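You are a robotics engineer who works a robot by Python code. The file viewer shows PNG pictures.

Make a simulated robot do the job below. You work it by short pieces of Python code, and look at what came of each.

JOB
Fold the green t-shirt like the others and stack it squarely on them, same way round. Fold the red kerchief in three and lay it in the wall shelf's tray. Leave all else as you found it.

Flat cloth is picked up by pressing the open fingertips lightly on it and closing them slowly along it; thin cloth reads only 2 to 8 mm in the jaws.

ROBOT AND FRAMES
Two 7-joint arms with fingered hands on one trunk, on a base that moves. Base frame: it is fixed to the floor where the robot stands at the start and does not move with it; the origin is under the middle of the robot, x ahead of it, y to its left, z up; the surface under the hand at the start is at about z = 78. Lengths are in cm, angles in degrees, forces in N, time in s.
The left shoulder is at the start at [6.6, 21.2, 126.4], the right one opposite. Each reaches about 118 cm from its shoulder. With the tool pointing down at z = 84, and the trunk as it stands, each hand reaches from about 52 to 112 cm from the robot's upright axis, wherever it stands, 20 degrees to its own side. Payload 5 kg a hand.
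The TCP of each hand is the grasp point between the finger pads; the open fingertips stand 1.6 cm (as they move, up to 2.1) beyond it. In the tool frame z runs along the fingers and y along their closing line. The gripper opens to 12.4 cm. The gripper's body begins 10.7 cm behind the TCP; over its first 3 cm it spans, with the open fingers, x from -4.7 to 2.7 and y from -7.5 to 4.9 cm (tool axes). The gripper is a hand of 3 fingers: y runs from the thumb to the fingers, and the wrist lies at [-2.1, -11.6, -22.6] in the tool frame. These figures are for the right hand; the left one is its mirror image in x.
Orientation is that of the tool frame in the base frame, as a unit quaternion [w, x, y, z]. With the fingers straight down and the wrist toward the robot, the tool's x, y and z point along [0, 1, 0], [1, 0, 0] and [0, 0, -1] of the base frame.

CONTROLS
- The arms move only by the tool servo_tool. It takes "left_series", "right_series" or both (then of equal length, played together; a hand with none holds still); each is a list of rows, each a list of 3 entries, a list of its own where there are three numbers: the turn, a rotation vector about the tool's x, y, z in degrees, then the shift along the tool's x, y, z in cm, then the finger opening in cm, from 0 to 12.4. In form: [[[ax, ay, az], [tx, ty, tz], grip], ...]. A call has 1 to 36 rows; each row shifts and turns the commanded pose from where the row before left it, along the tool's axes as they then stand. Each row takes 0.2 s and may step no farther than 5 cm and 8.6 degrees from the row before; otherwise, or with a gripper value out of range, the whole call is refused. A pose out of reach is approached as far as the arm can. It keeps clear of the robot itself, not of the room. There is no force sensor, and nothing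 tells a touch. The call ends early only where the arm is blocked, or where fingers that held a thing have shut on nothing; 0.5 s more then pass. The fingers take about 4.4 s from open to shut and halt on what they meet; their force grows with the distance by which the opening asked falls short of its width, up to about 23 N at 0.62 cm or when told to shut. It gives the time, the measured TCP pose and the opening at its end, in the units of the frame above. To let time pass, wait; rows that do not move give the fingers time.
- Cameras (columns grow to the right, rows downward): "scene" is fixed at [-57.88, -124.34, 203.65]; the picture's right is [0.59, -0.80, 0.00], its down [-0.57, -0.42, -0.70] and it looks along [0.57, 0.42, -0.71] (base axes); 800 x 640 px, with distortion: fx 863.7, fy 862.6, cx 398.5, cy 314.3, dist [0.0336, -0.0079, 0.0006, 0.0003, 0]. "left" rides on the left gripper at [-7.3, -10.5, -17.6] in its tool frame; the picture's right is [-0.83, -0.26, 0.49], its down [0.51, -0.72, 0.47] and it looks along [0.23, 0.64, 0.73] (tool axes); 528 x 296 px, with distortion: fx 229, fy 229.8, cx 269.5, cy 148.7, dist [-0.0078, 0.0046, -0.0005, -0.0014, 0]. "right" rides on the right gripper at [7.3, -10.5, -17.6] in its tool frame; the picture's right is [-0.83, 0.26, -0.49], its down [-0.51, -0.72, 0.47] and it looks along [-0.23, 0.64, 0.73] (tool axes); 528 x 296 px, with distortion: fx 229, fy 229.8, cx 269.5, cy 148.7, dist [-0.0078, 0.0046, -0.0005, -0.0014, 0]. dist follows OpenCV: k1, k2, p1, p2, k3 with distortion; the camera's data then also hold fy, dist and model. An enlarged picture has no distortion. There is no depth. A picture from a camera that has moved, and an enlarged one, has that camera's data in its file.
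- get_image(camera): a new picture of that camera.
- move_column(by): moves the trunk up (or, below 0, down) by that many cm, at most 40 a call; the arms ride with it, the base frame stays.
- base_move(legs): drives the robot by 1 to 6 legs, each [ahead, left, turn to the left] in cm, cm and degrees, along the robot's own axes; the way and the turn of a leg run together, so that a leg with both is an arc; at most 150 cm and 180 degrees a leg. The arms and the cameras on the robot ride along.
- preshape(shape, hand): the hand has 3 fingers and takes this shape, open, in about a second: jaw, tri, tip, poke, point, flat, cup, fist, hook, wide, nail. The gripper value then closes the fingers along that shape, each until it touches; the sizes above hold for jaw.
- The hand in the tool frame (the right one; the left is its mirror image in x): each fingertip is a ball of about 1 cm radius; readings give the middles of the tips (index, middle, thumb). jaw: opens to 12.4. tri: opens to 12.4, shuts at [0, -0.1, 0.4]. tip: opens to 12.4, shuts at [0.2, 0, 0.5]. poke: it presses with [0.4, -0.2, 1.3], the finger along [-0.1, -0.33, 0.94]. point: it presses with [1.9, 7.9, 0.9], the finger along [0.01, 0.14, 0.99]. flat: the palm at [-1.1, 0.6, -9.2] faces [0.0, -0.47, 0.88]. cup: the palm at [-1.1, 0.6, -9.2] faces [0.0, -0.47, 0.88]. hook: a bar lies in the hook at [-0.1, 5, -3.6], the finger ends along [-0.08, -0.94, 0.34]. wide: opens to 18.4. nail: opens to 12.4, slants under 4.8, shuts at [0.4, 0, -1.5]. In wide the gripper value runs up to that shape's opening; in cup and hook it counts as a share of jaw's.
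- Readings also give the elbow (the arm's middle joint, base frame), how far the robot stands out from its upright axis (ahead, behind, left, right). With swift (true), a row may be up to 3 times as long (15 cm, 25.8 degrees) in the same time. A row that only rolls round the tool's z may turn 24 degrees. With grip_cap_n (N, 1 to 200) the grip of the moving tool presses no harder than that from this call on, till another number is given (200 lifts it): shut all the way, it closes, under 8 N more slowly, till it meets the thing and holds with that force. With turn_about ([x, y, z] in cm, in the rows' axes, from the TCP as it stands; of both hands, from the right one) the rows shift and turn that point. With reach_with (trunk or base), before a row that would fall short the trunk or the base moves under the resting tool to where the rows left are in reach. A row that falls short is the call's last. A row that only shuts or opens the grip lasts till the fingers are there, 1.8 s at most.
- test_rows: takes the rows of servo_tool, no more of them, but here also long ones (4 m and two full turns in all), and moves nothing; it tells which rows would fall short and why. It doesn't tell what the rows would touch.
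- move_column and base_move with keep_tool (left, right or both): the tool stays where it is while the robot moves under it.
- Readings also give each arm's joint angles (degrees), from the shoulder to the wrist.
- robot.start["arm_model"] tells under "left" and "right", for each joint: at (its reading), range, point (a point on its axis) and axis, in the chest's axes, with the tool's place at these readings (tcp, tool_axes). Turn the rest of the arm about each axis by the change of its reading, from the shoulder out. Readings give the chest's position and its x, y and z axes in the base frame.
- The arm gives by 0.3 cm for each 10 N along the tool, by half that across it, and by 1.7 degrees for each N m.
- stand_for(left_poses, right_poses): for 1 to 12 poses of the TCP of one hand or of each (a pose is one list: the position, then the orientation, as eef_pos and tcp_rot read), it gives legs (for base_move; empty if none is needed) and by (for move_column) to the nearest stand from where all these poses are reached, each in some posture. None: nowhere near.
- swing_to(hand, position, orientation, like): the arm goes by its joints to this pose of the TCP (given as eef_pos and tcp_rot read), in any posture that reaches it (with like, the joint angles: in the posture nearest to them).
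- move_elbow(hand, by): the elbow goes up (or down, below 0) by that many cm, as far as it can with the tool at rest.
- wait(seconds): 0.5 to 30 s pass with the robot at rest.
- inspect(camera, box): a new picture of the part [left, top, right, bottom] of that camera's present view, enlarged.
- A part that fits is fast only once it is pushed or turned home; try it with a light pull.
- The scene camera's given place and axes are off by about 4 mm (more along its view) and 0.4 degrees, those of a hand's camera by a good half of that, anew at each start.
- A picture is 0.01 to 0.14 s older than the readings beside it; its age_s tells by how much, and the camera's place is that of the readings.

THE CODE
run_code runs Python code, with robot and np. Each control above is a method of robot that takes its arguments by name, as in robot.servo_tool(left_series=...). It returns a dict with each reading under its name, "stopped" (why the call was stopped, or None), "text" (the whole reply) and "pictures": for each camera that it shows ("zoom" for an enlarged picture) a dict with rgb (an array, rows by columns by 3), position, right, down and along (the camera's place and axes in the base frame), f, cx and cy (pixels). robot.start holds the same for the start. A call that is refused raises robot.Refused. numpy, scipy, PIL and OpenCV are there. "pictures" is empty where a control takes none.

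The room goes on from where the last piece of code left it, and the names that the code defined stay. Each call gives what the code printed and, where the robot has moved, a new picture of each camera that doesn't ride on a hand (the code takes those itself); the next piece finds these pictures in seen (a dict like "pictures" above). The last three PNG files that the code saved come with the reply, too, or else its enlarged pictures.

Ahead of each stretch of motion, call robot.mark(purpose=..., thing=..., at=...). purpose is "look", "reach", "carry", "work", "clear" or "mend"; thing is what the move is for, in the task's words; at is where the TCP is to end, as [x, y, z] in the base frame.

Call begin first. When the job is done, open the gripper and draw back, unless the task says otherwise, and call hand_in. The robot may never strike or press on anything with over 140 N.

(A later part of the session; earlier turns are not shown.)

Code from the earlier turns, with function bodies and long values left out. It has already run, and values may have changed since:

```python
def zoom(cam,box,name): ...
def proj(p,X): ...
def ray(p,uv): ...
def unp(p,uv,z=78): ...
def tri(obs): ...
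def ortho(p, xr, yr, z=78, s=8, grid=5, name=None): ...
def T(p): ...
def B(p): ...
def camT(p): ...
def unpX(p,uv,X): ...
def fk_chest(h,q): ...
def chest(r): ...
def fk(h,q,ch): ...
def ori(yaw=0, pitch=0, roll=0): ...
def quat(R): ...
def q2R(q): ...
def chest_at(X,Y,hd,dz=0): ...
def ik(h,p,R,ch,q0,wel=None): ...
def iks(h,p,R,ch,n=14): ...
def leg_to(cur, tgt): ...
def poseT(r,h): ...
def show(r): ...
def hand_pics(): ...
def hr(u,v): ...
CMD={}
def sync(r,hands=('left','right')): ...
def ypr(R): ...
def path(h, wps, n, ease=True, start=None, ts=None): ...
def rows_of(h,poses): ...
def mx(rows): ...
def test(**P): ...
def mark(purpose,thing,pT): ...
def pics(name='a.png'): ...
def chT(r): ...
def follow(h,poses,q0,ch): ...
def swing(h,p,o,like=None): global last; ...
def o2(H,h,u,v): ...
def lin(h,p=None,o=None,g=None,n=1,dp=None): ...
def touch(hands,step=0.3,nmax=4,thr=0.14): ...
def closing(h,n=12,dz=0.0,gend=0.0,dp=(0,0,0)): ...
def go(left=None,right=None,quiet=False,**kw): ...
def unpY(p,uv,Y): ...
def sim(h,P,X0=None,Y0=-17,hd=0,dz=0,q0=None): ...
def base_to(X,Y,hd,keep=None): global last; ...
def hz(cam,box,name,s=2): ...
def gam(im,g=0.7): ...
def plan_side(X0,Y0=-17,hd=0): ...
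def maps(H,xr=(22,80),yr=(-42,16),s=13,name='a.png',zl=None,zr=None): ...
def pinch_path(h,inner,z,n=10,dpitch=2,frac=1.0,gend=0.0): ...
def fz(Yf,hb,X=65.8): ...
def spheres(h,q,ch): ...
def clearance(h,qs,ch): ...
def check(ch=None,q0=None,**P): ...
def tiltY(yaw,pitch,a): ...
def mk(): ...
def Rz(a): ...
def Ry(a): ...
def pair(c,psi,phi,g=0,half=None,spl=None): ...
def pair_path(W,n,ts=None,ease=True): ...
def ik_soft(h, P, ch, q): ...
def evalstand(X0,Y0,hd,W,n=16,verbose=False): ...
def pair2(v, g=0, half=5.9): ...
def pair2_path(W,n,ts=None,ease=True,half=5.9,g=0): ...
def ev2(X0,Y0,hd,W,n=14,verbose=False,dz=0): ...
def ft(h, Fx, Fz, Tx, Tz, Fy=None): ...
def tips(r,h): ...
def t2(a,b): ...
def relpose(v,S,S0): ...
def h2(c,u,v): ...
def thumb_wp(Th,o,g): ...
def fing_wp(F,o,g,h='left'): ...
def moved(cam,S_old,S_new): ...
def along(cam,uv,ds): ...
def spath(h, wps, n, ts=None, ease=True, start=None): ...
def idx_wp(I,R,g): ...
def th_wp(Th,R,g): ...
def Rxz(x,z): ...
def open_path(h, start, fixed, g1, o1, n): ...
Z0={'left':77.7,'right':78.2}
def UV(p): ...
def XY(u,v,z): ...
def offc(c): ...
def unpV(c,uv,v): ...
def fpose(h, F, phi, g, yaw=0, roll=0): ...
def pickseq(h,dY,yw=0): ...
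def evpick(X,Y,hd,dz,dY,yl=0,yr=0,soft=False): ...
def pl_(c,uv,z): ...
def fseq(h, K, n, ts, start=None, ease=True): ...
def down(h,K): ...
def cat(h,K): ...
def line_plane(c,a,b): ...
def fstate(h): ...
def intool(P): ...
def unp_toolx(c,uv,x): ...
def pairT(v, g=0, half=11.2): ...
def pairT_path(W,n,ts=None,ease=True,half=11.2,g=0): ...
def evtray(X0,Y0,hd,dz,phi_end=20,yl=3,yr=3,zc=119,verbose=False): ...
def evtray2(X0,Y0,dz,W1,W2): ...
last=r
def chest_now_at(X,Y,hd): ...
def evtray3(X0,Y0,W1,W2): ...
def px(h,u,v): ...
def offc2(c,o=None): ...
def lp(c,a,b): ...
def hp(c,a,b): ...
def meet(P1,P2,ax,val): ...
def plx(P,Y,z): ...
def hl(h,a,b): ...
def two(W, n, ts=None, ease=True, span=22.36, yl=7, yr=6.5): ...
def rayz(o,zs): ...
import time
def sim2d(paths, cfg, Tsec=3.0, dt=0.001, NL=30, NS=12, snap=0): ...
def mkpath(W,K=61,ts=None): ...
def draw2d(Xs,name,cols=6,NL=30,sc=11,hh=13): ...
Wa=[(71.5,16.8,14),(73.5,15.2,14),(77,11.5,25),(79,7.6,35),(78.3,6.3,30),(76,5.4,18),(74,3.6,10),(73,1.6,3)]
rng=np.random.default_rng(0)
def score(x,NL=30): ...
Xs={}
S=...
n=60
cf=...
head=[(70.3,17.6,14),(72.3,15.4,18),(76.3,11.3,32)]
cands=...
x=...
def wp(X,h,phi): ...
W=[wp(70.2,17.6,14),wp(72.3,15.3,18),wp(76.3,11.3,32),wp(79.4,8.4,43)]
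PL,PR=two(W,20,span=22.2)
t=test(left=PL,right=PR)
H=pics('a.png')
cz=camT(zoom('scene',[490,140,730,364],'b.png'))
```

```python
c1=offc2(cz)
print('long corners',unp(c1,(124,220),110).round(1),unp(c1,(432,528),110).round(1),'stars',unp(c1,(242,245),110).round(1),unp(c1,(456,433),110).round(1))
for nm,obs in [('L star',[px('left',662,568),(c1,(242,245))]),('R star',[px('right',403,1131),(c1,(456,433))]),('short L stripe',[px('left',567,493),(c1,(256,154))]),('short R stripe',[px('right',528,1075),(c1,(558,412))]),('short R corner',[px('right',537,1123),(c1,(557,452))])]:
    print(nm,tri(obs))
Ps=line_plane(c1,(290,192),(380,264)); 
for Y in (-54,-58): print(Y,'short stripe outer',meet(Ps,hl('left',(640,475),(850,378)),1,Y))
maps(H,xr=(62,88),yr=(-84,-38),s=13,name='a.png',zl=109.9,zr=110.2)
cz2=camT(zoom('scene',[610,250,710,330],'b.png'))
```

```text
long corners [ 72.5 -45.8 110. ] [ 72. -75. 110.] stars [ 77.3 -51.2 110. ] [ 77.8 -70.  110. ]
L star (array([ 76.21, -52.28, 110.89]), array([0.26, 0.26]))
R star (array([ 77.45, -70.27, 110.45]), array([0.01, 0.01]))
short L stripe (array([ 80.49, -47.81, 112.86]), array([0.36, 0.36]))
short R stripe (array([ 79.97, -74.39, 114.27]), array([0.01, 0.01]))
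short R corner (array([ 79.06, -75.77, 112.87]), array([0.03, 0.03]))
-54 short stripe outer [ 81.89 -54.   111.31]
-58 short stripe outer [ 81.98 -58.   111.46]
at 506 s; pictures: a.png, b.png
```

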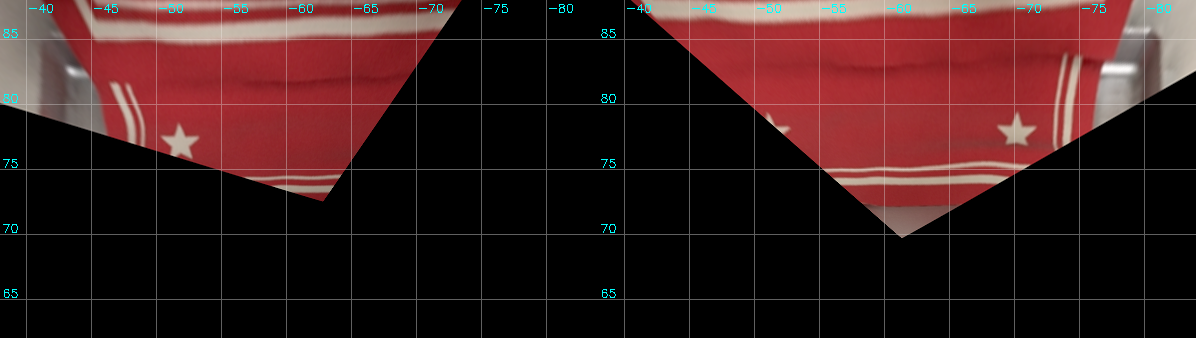

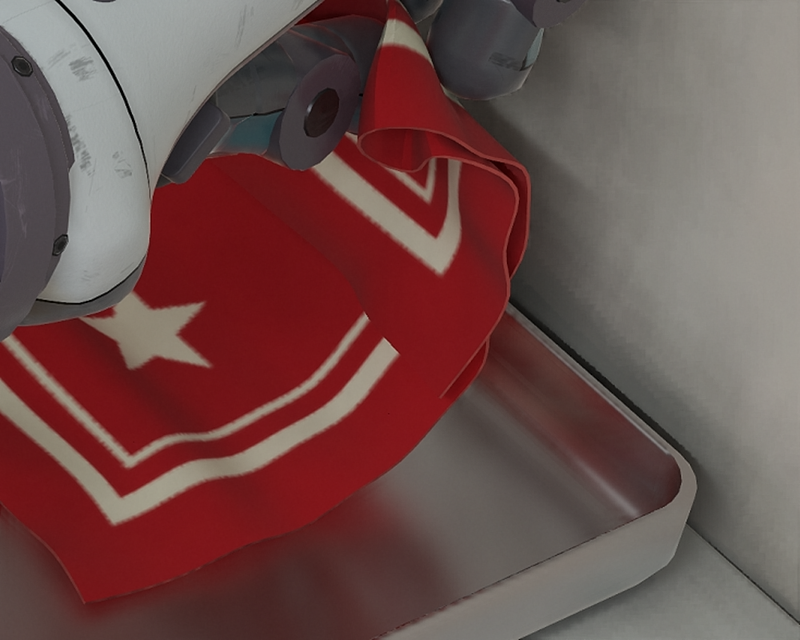

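```python
n=36
def cfs(L,S,o): return np.c_[L+rng.uniform(-.4,.4,n),S+rng.uniform(-.45,.45,n),o+rng.uniform(-15,15,n),rng.uniform(0.2,0.5,n),rng.uniform(0.4,1.0,n),rng.uniform(1.5,2.2,n)]
C={'left':cfs(15.8,6.9,-12),'mid':cfs(16.4,7.1,-15),'right':cfs(16.2,5.9,-40)}
head=[(71.2,17.6,14),(73.2,15.4,18),(76.8,11.3,32),(79.45,8.4,43)]
cands={'p':[(77.9,7.5,38),(75.6,6.1,26),(74.0,4.1,12),(73.6,1.6,3)],
       'q':[(78.2,7.0,38),(76.0,5.6,26),(74.2,3.8,12),(73.6,1.6,3)],
       'r':[(78.5,6.6,40),(76.3,5.2,28),(74.3,3.5,12),(73.6,1.6,3)],
       's':[(78.0,7.3,28),(75.8,5.9,12),(74.1,4.0,3),(73.6,1.6,0)]}
for k,W_ in cands.items():
    x,_=sim2d(np.array([mkpath(head+W_)]*(3*n)),np.vstack(list(C.values())),Tsec=5.0)
    for i,nm in enumerate(C): print(k,nm,score(x[i*n:(i+1)*n]))
```

```text
p left tucked 0  longtuck 0  hump>1 0  shorttip 79.5+-0.4  longtip 72.4+-0.5  far 80.1+-0.8
p mid tucked 0  longtuck 0  hump>1 0  shorttip 79.6+-0.3  longtip 72.0+-0.3  far 80.3+-0.1
p right tucked 0  longtuck 0  hump>1 0  shorttip 78.1+-0.5  longtip 71.9+-0.3  far 80.0+-0.2
q left tucked 0  longtuck 0  hump>1 0  shorttip 79.6+-0.3  longtip 72.5+-0.3  far 80.2+-0.1
q mid tucked 0  longtuck 0  hump>1 1  shorttip 79.7+-0.3  longtip 72.0+-0.3  far 80.3+-0.1
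q right tucked 0  longtuck 0  hump>1 0  shorttip 78.2+-0.3  longtip 71.9+-0.3  far 80.0+-0.2
r left tucked 0  longtuck 0  hump>1 0  shorttip 79.6+-0.3  longtip 72.4+-0.4  far 80.2+-0.2
r mid tucked 1  longtuck 0  hump>1 1  shorttip 79.7+-0.5  longtip 72.0+-0.4  far 80.3+-0.2
r right tucked 0  longtuck 0  hump>1 0  shorttip 78.3+-0.3  longtip 71.8+-0.3  far 80.0+-0.2
s left tucked 0  longtuck 0  hump>1 0  shorttip 79.5+-0.3  longtip 72.5+-0.3  far 80.2+-0.1
s mid tucked 0  longtuck 0  hump>1 0  shorttip 79.6+-0.3  longtip 72.0+-0.3  far 80.3+-0.1
s right tucked 0  longtuck 0  hump>1 0  shorttip 78.0+-0.5  longtip 71.9+-0.3  far 80.0+-0.2
at 506 s; pictures: none, as the robot has not moved
```

```python
def wp2(a,b): return [a[0],110.05+a[1],a[2],b[0],110.4+b[1],b[2],-61.15]
W=[wp2((77.9,7.45,38),(78.2,7.0,40)),wp2((75.6,6.1,26),(75.9,5.6,29)),wp2((74.1,4.3,13),(74.2,4.0,15))]
PL,PR=two(W,14,span=22.2)
check(left=PL,right=PR); t=test(left=PL,right=PR)
if 'every row is in reach' in t['text']:
    mark('work','red kerchief',[73.6,-72.3,112])
    r=go(left=PL,right=PR)
H=pics('a.png')
cz=camT(zoom('scene',[490,160,730,374],'b.png'))
cz2=camT(zoom('scene',[600,270,680,334],'c.png'))
```

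```text
left err 0.0 margin 31 q [ 60.  15. -30.  87.  10. -84.  34.] elbow [ 25. -30. 111.] {'wall': (3.1, 'hand', 0)}
right err 0.0 margin 36 q [ 57.  13. -24.  88.  15. -78.  18.] elbow [ 24. -92. 109.] {'wall': (2.9, 'hand', 0)}
arm-arm (1.7, 'cam', 'cam', 0)
{'left_series': (14, (np.float64(0.7), np.float64(3.28))), 'right_series': (14, (np.float64(0.71), np.float64(3.22)))}
every row is in reach
left fingertips at the last pose, as now bent (base frame): [[47.8, -77.0, 113.9], [47.9, -74.9, 113.8], [46.3, -76.0, 113.6]]
right fingertips at the last pose, as now bent (base frame): [[39.4, -96.1, 114.2], [38.5, -98.2, 114.3], [37.4, -96.3, 114.1]]
t 509.4 stopped None
left T [ 74.21 -50.2  114.22] ypr [ 6.9 13.2 -0. ] grip 0.0 elbow [ 25. -30. 111.] q [60.0, 15.2, -30.7, 87.2, 9.6, -83.5, 33.9]
right T [ 74.24 -72.33 114.35] ypr [ 6.7 15.1  0.2] grip 0.54 elbow [ 24. -92. 109.] q [56.7, 12.8, -23.3, 88.1, 15.4, -77.9, 17.8]
base T [-14.1 -62.4] 0.5 chest z 137.68
 err left [ 0.11 -0.15 -0.13] 0.27 grip 0.0 tips [[-0.34, 0.9, 0.56], [1.61, 0.31, 0.6], [0.13, -0.91, 0.45]]
 err right [ 0.04 -0.08 -0.05] 0.29 grip 0.54 tips [[0.94, 1.05, 0.52], [-1.44, 0.95, 0.3], [-0.04, -0.58, 0.1]]
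EXTRA ["left joints allow a turn about the tool's z of: [140.0, -80.0]", "right joints allow a turn about the tool's z of: [60.0, -140.0]"]
at 510 s; pictures: scene, a.png, b.png, c.png
```

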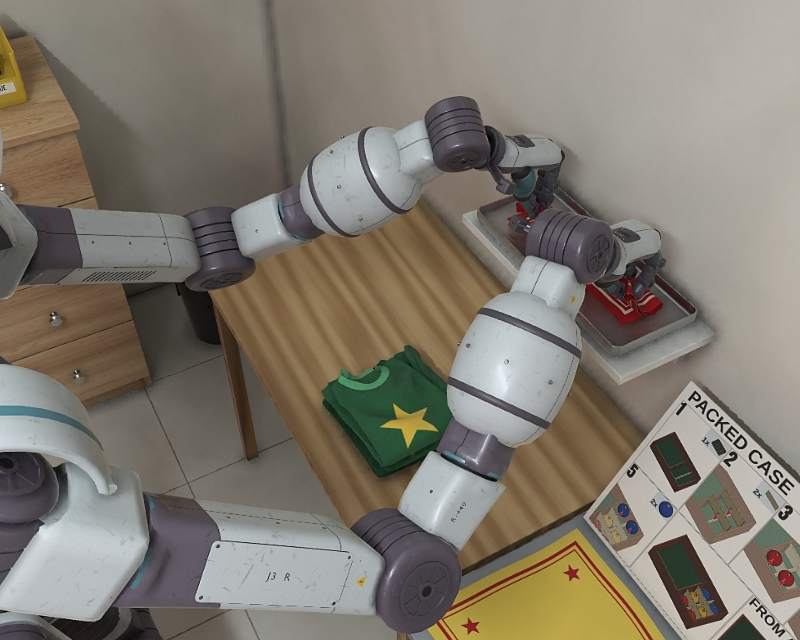

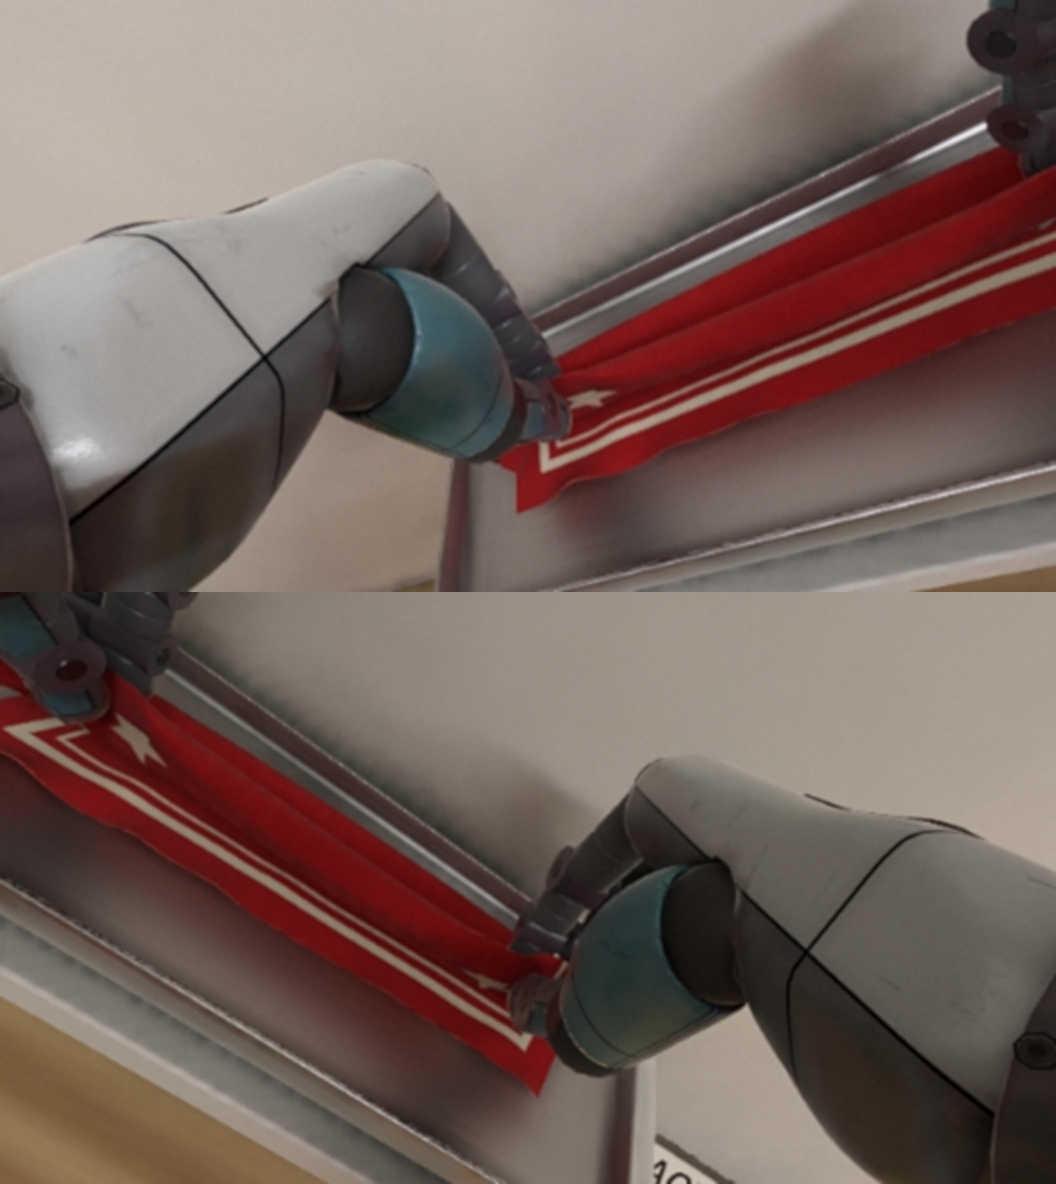

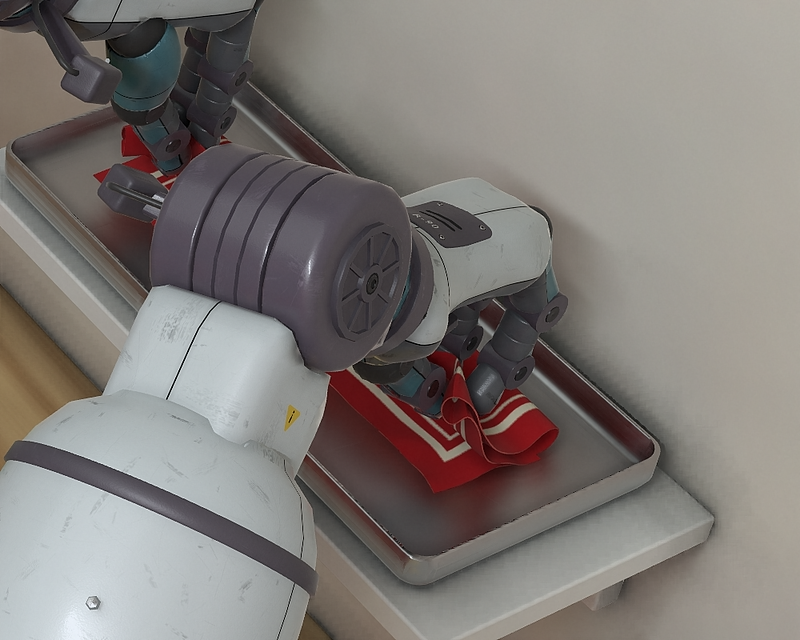

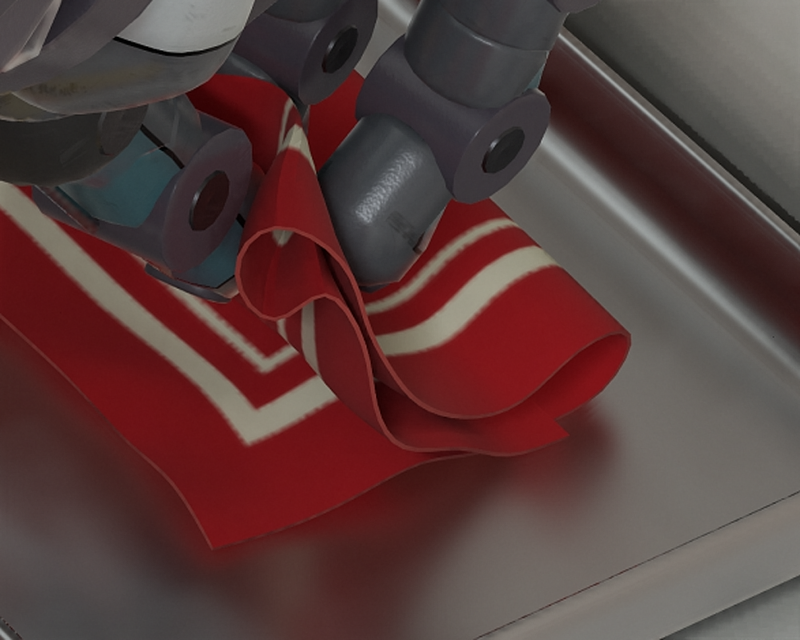

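```python
c1=offc2(cz); c2=offc2(cz2)
print('tip R',unp(c2,(213,548),110.1).round(1),'tip L',unp(c1,(94,177),110.0).round(1),'short R',unp(c2,(568,435),110.4).round(1),'far R',unp(c2,(630,340),111).round(1))
print('tip R',tri([px('right',538,1096),(c2,(213,548))]),'tip L',tri([px('left',519,512),(c1,(94,177))]))
for h,uvs in (('left',[(580,348),(800,238),(1000,152)]),('right',[(170,705),(350,812),(505,912)])):
    print(h,'far',[unp(*px(h,*uv),111.0+(0.3 if h=='right' else 0)).round(1).tolist() for uv in uvs])
print('tip mid',unp(*px('left',800,402),109.9).round(1),unp(*px('right',300,950),110.2).round(1))
maps(H,xr=(62,88),yr=(-84,-38),s=13,name='a.png',zl=109.9,zr=110.2)
z4=hz('left',[220,160,340,270],'b.png'); z3=hz('right',[0,0,130,120],'c.png')
```

```text
tip R [ 72.  -75.1 110.1] tip L [ 71.3 -45.8 110. ] short R [ 78.  -76.  110.4] far R [ 79.7 -75.3 111. ]
tip R (array([ 71.83, -75.21, 110.38]), array([0.07, 0.07])) tip L (array([ 70.37, -47.18, 111.32]), array([0.14, 0.14]))
left far [[78.8, -51.4, 111.0], [79.3, -63.9, 111.0], [78.9, -72.2, 111.0]]
right far [[79.5, -48.7, 111.3], [80.6, -58.9, 111.3], [81.1, -69.6, 111.3]]
tip mid [ 71.8 -60.2 109.9] [ 71.9 -62.4 110.2]
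at 510 s; pictures: a.png, b.png, c.png
```

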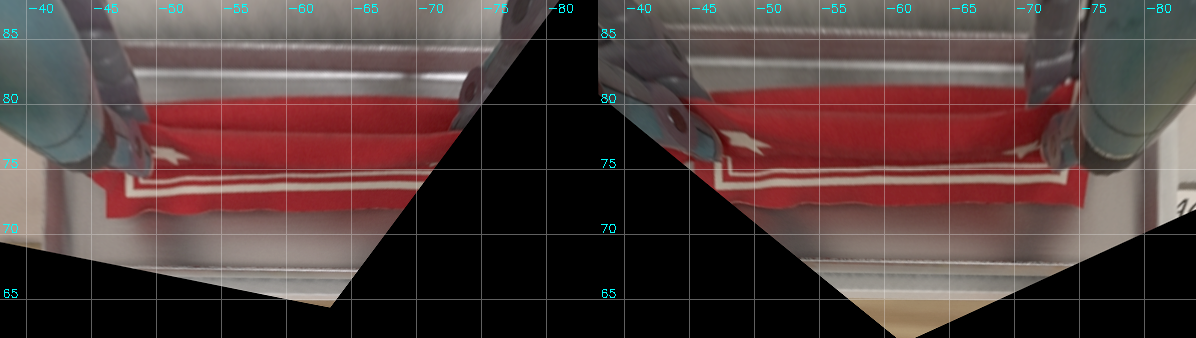

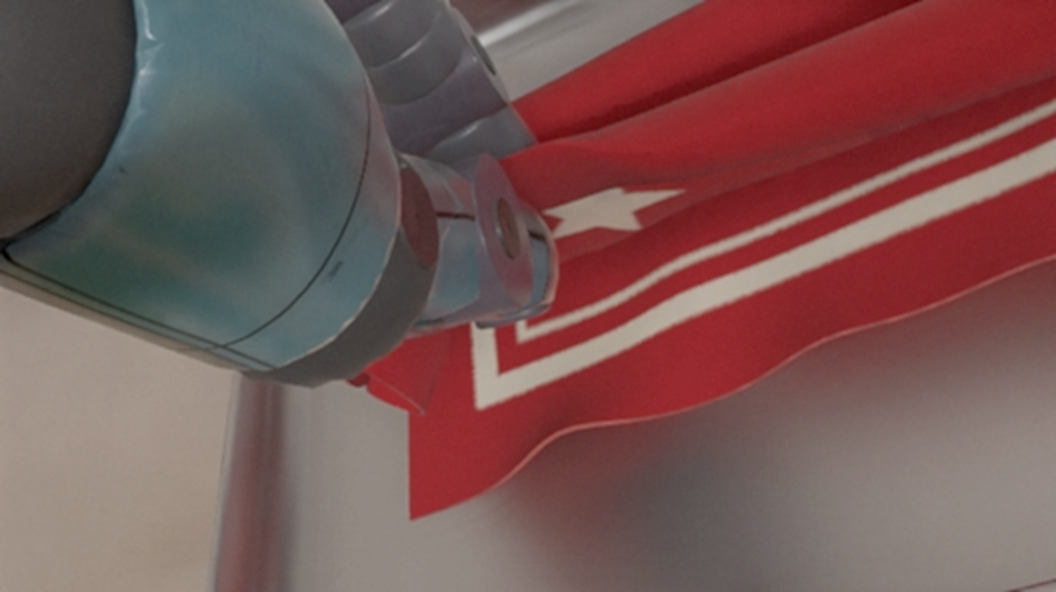

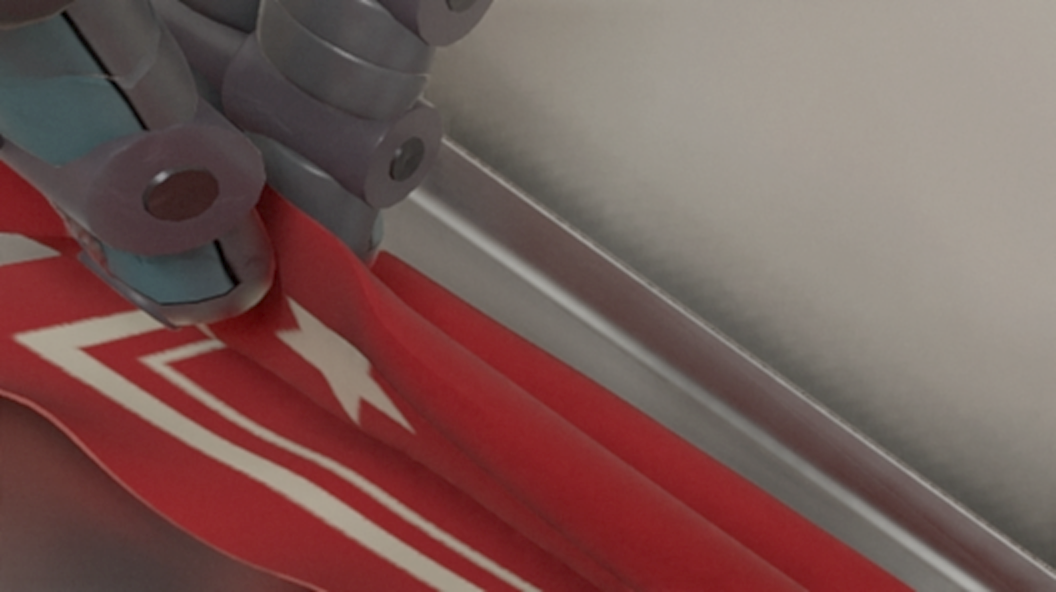

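```python
W=[[73.5,113.0,6,73.5,113.3,7,-61.15],[73.55,111.6,0,73.5,111.85,1,-61.15]]
PL,PR=two(W,7,span=22.2)
def rel(h,st,y0,z0):
    s=1 if h=='right' else -1; F=st['p']+st['R']@np.array([-0.4*s,y0,z0]); o=ypr(st['R']); out=[]
    for i in range(1,10):
        g=3.9*i/9; R_=ori(o[0]*(1-0.3*i/9),o[1]+(-13-o[1])*i/9); yy=g/2+1.05 if i>1 else (y0+g/2+1.05)/2
        out.append(dict(p=F-R_@np.array([-0.4*s,yy,0.5]),R=R_,g=g))
    print(h,'fingers',F.round(2),'thumb',(out[-1]['p']+out[-1]['R']@np.array([0,-3.0,0.38])).round(2))
    return out+[dict(out[-1])]
OL=rel('left',PL[-1],0.75,0.55); OR=rel('right',PR[-1],1.0,0.42)
check(left=PL+OL,right=PR+OR); t=test(left=PL+OL,right=PR+OR)
if 'every row is in reach' in t['text']:
    mark('work','red kerchief',PR[-1]['p'])
    r=go(left=PL+OL,right=PR+OR)
print(tips(last,'left').round(2),tips(last,'right').round(2))
H=pics('a.png')
cz=camT(zoom('scene',[480,160,730,374],'b.png'))
cz2=camT(zoom('scene',[595,275,675,339],'c.png'))
```

```text
left fingers [ 74.25 -49.56 111.05] thumb [ 68.48 -50.46 112.52]
right fingers [ 74.55 -72.53 111.45] thumb [ 68.71 -72.6  112.91]
left err 0.0 margin 15 q [  68.   11.  -28.   72.   23. -100.   26.] elbow [ 29. -33. 116.] {'shelf': (4.8, 'hand', 16), 'tray': (2.9, 'hand', 16), 'wall': (3.7, 'hand', 6)}
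right err 0.0 margin 15 q [  67.    9.  -24.   71.   22. -100.   16.] elbow [ 29. -89. 116.] {'tray': (3.3, 'hand', 16), 'wall': (3.6, 'hand', 7)}
arm-arm (1.6, 'cam', 'cam', 15)
{'left_series': (17, (np.float64(0.51), np.float64(2.43))), 'right_series': (17, (np.float64(0.5), np.float64(2.61)))}
every row is in reach
left fingertips at the last pose, as now bent (base frame): [[45.1, -75.9, 111.4], [45.2, -73.9, 111.5], [43.7, -74.9, 111.9]]
right fingertips at the last pose, as now bent (base frame): [[36.8, -94.9, 111.8], [35.9, -97.2, 112.0], [35.0, -95.3, 112.6]]
t 514.2 stopped None
left T [ 71.64 -50.28 112.22] ypr [  5.1 -12.9   0. ] grip 3.82 elbow [ 29. -33. 117.] q [68.5, 11.8, -29.7, 71.1, 24.4, -99.6, 27.6]
right T [ 71.79 -72.4  112.9 ] ypr [  4.6 -12.5   0.4] grip 3.71 elbow [ 30. -92. 118.] q [69.8, 12.8, -31.5, 70.5, 30.1, -97.2, 20.7]
base T [-14.1 -62.4] 0.5 chest z 137.68
 err left [ 0.16 -0.08  0.01] 0.24 grip 3.82 tips [[-0.79, 2.8, 0.5], [1.54, 2.88, 0.48], [-0.02, -3.13, 0.29]]
 err right [ 0.07 -0.05  0.29] 0.63 grip 3.71 tips [[0.78, 2.99, 0.62], [-1.48, 2.85, 0.49], [0.0, -2.97, 0.33]]
EXTRA ["left joints allow a turn about the tool's z of: [90.0, -90.0]", "right joints allow a turn about the tool's z of: [50.0, -80.0]"]
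[[ 74.32 -50.84 111.11]
 [ 74.19 -48.51 111.11]
 [ 68.54 -50.58 112.64]] [[ 74.5  -71.39 111.65]
 [ 74.57 -73.66 111.79]
 [ 68.82 -72.65 113.22]]
at 515 s; pictures: scene, a.png, b.png, c.png
```

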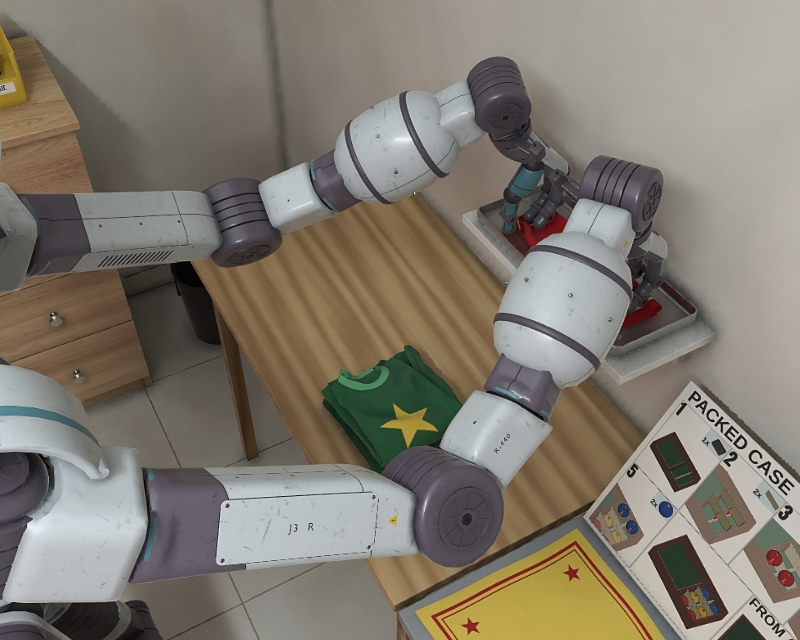

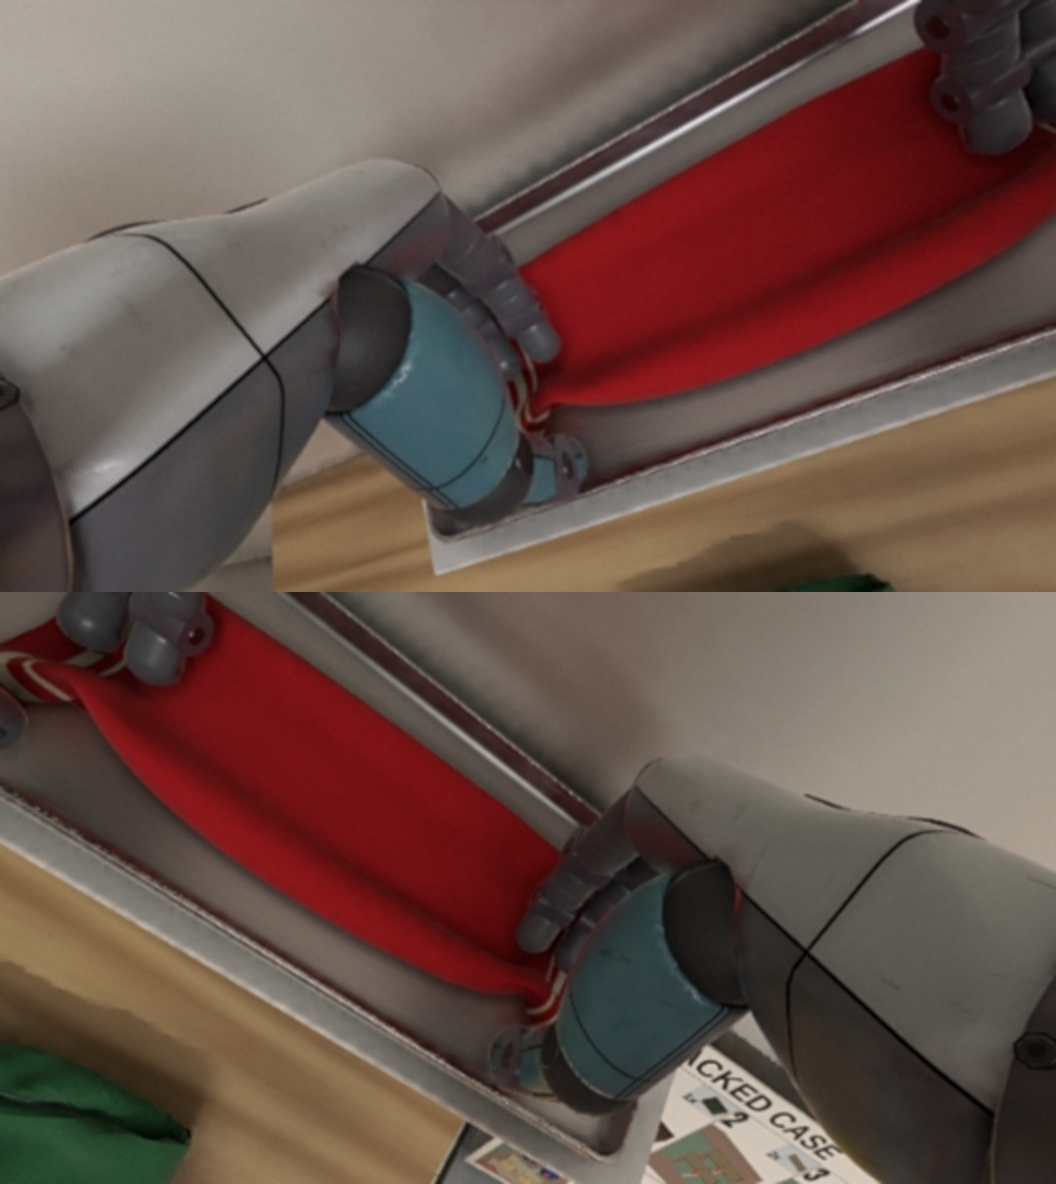

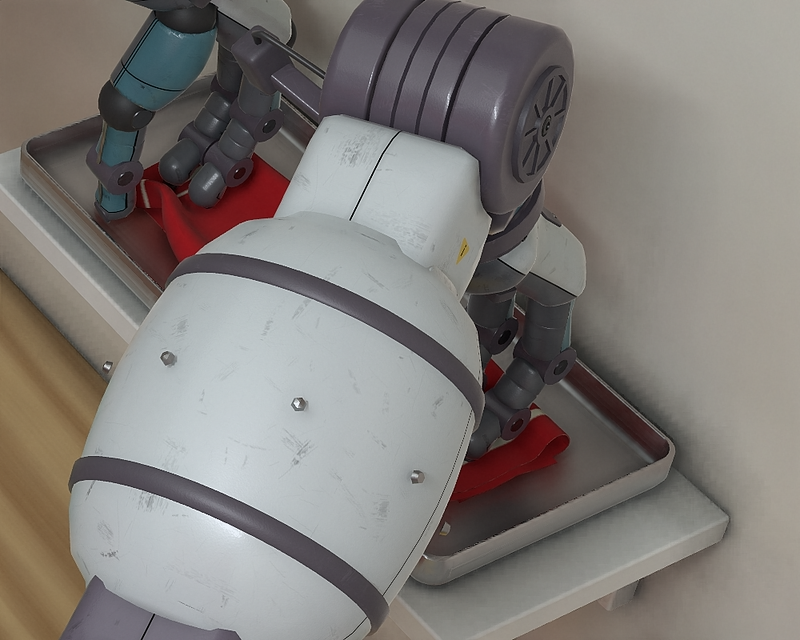

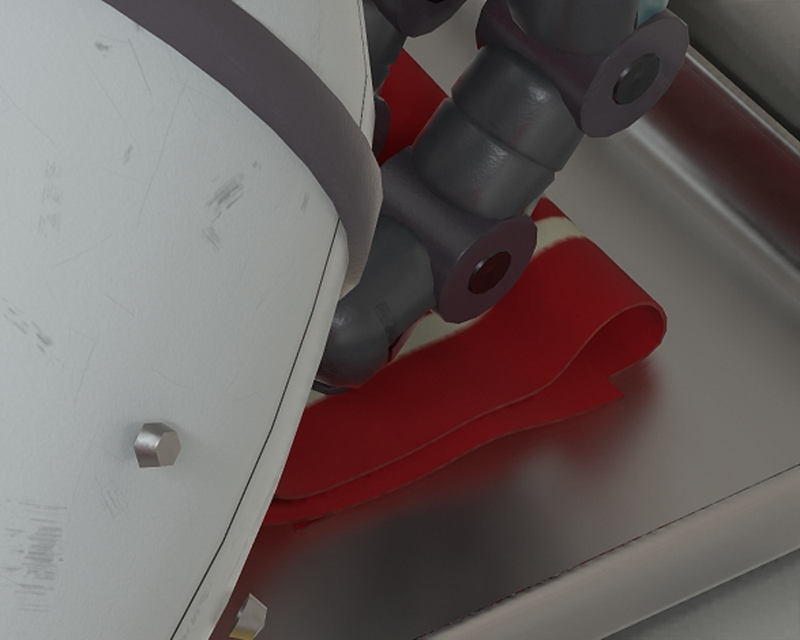

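```python
Lu=spath('left',[(CMD['left']['p']+[0,0,3],(5,-10,0),4.5),(np.array([67.5,-48.5,119.5]),(2,8,0),6)],8,ts=[0.4,1])
Ru=spath('right',[(CMD['right']['p']+[0,0,3],(4.5,-10,0),4.5),(np.array([67.5,-74.0,120]),(0,8,0),6)],8,ts=[0.4,1])
check(left=Lu,right=Ru)
mark('clear','red kerchief',Ru[-1]['p'])
r=go(left=Lu,right=Ru)
H=pics('a.png')
cz=camT(zoom('scene',[480,160,730,374],'b.png'))
maps(H,xr=(62,88),yr=(-84,-38),s=13,name='c.png',zl=110.4,zr=110.8)
```

```text
left err 0.0 margin 15 q [ 61.  19. -29.  97.  20. -95.  30.] elbow [ 25. -27. 112.] {'tray': (3.5, 'hand', 0), 'wall': (4.3, 'hand', 0)}
right err 0.0 margin 17 q [ 62.  20. -30.  97.  22. -95.  31.] elbow [ 26. -98. 113.] {'tray': (3.9, 'hand', 0), 'wall': (4.0, 'hand', 0)}
arm-arm (1.6, 'cam', 'cam', 0)
t 517.7 stopped None
left T [ 67.56 -48.65 119.45] ypr [ 1.9  8.1 -0. ] grip 5.86 elbow [ 25. -27. 112.] q [61.1, 19.2, -28.3, 96.8, 19.5, -94.9, 30.0]
right T [ 67.54 -74.09 120.01] ypr [-0.2  8.1 -0.1] grip 5.86 elbow [ 26. -97. 113.] q [62.1, 19.4, -29.6, 96.7, 21.1, -94.7, 30.4]
base T [-14.1 -62.4] 0.5 chest z 137.69
 err left [ 0.06 -0.15 -0.05] 0.16 grip 5.86 tips [[-0.88, 3.82, 0.48], [1.55, 3.99, 0.49], [0.07, -4.05, 0.26]]
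 err right [ 0.04 -0.09  0.01] 0.23 grip 5.86 tips [[0.78, 4.04, 0.55], [-1.48, 3.98, 0.53], [-0.07, -4.04, 0.4]]
EXTRA ["left joints allow a turn about the tool's z of: [200.0, -40.0]", "right joints allow a turn about the tool's z of: [80.0, -200.0]"]
at 518 s; pictures: scene, a.png, b.png, c.png
```

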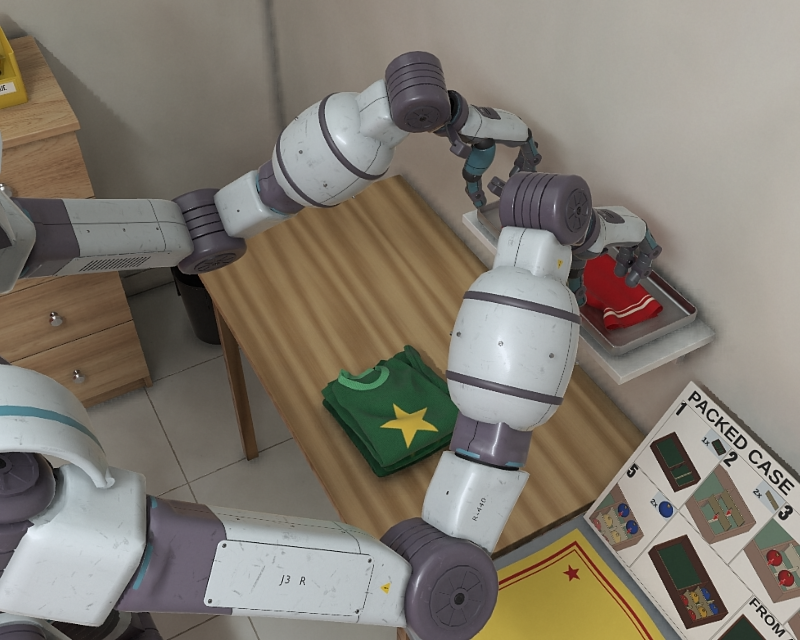

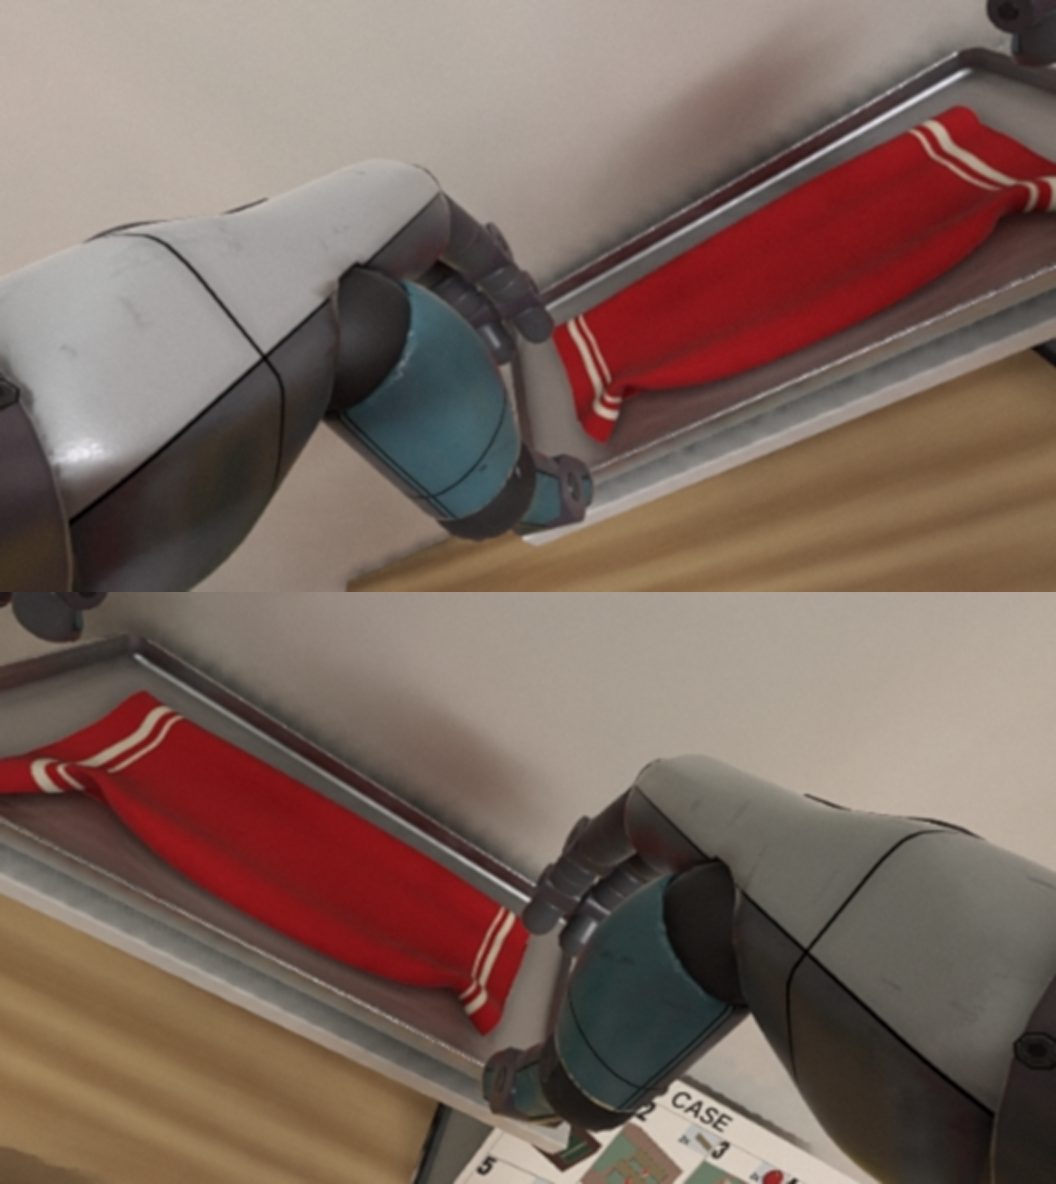

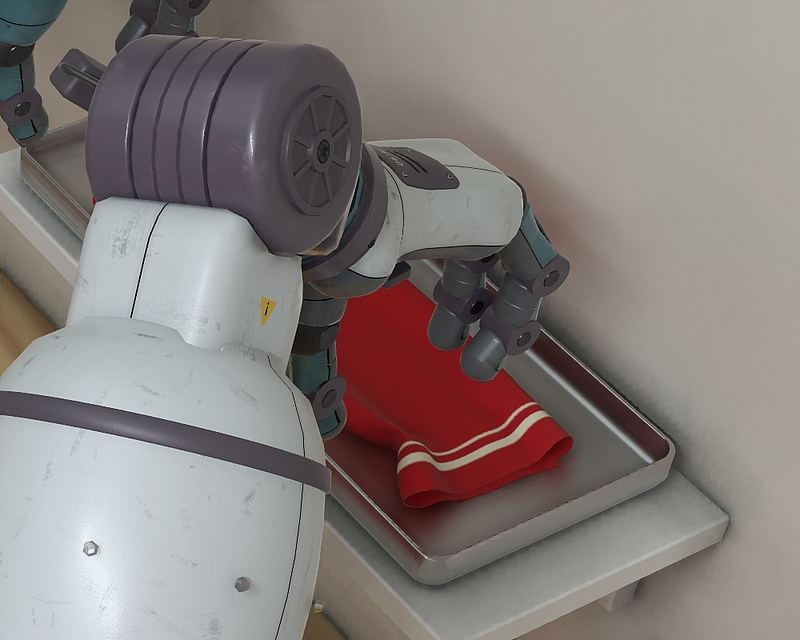

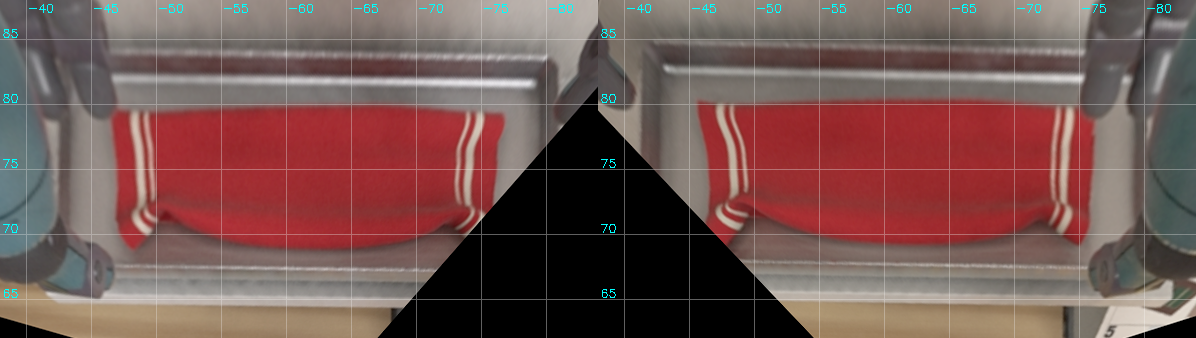

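```python
z4=hz('left',[270,150,370,235],'a.png'); z2=hz('right',[185,150,285,235],'b.png')
cz2=camT(zoom('scene',[585,285,665,349],'c.png')); c2=offc2(cz2)
for nm,obs in [('L dent',[px('left',622,388),px('right',85,768)]),('L stripe top',[px('left',596,405),px('right',33,770)]),('R dent',[px('left',1010,186),px('right',468,978)])]:
    print(nm,tri(obs))
```

```text
L dent (array([ 69.55, -51.35, 114.47]), array([0.45, 0.45]))
L stripe top (array([ 69.58, -49.28, 113.2 ]), array([0.03, 0.03]))
R dent (array([ 70.89, -72.33, 112.6 ]), array([0.19, 0.19]))
at 518 s; pictures: a.png, b.png, c.png
```

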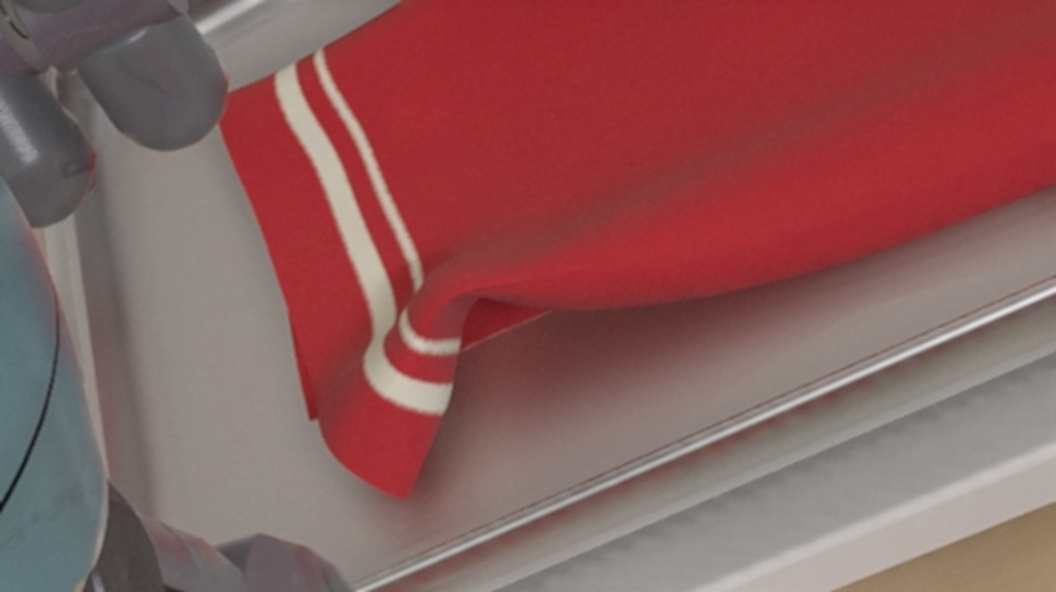

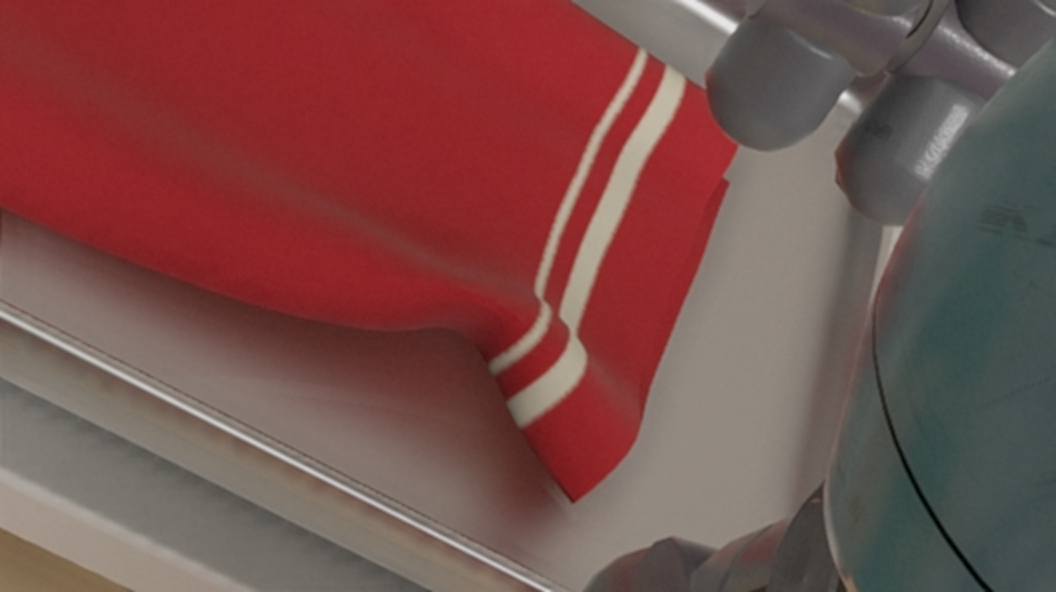

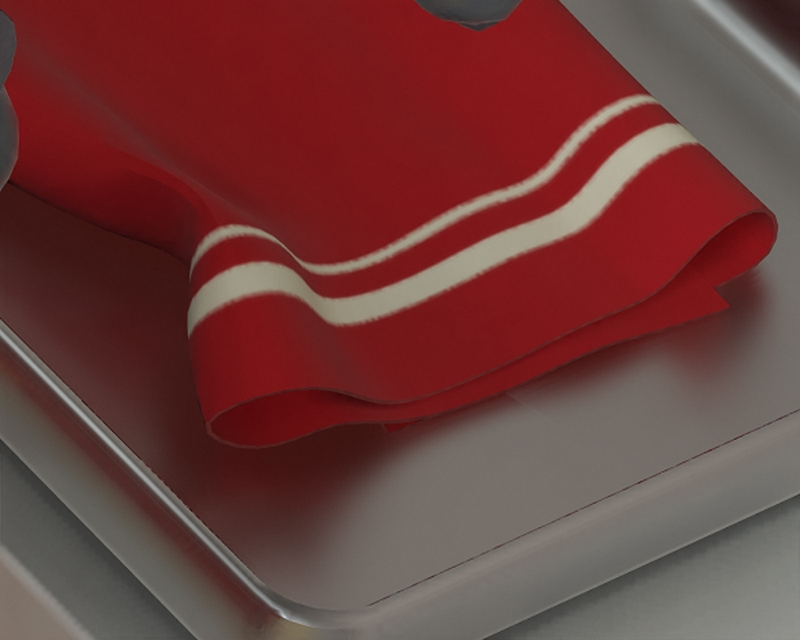

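```python
Z0['left']=109.8; Z0['right']=110.35
def stroke(h,Y,yw):
    a=fpose(h,(74.6,Y,4.0),0,10,yw); b=fpose(h,(74.3,Y,2.0),0,10,yw); c=fpose(h,(72.2,Y,1.8),0,10,yw); d=fpose(h,(70.6,Y,1.45),0,10,yw)
    return spath(h,[(p['p'],p['R'],10) for p in (a,b,c,d)],20,ts=[0.42,0.58,0.79,1])
SL=stroke('left',-50.4,-6); SR_=stroke('right',-72.3,6)
for p in SL[4::3]: print((p['p']+p['R']@np.array([0,-p['g']/2-1.05,0.3])).round(1),(p['p']+p['R']@np.array([0.4,p['g']/2+1.05,0.45])).round(1))
check(left=SL,right=SR_); t=test(left=SL,right=SR_)
```

```text
[ 62.9 -49.3 116.5] [ 73.7 -49.5 116.9]
[ 62.5 -49.5 114.6] [ 74.6 -50.4 114.4]
[ 62.3 -49.5 112. ] [ 74.3 -50.4 111.9]
[ 60.5 -49.5 111.8] [ 72.6 -50.4 111.6]
[ 59.2 -49.5 111.6] [ 71.3 -50.4 111.4]
[ 58.5 -49.5 111.4] [ 70.6 -50.4 111.2]
left err 0.0 margin 20 q [ 57.  20. -29.  96.  26. -95.  25.] elbow [ 23. -26. 109.] {'tray': (3.4, 'hand', 19)}
right err 0.0 margin 20 q [ 58.  20. -30.  96.  26. -95.  27.] elbow [ 24. -98. 110.] {'tray': (3.9, 'hand', 19)}
arm-arm (4.3, 'cam', 'cam', 19)
{'left_series': (20, (np.float64(1.02), np.float64(1.7))), 'right_series': (20, (np.float64(1.02), np.float64(1.5)))}
every row is in reach
left fingertips at the last pose, as now bent (base frame): [[41.2, -75.1, 111.2], [42.4, -73.0, 111.2], [34.8, -70.4, 111.4]]
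right fingertips at the last pose, as now bent (base frame): [[33.0, -93.2, 111.7], [32.3, -95.4, 111.7], [25.1, -91.5, 111.8]]
at 518 s; pictures: scene
```

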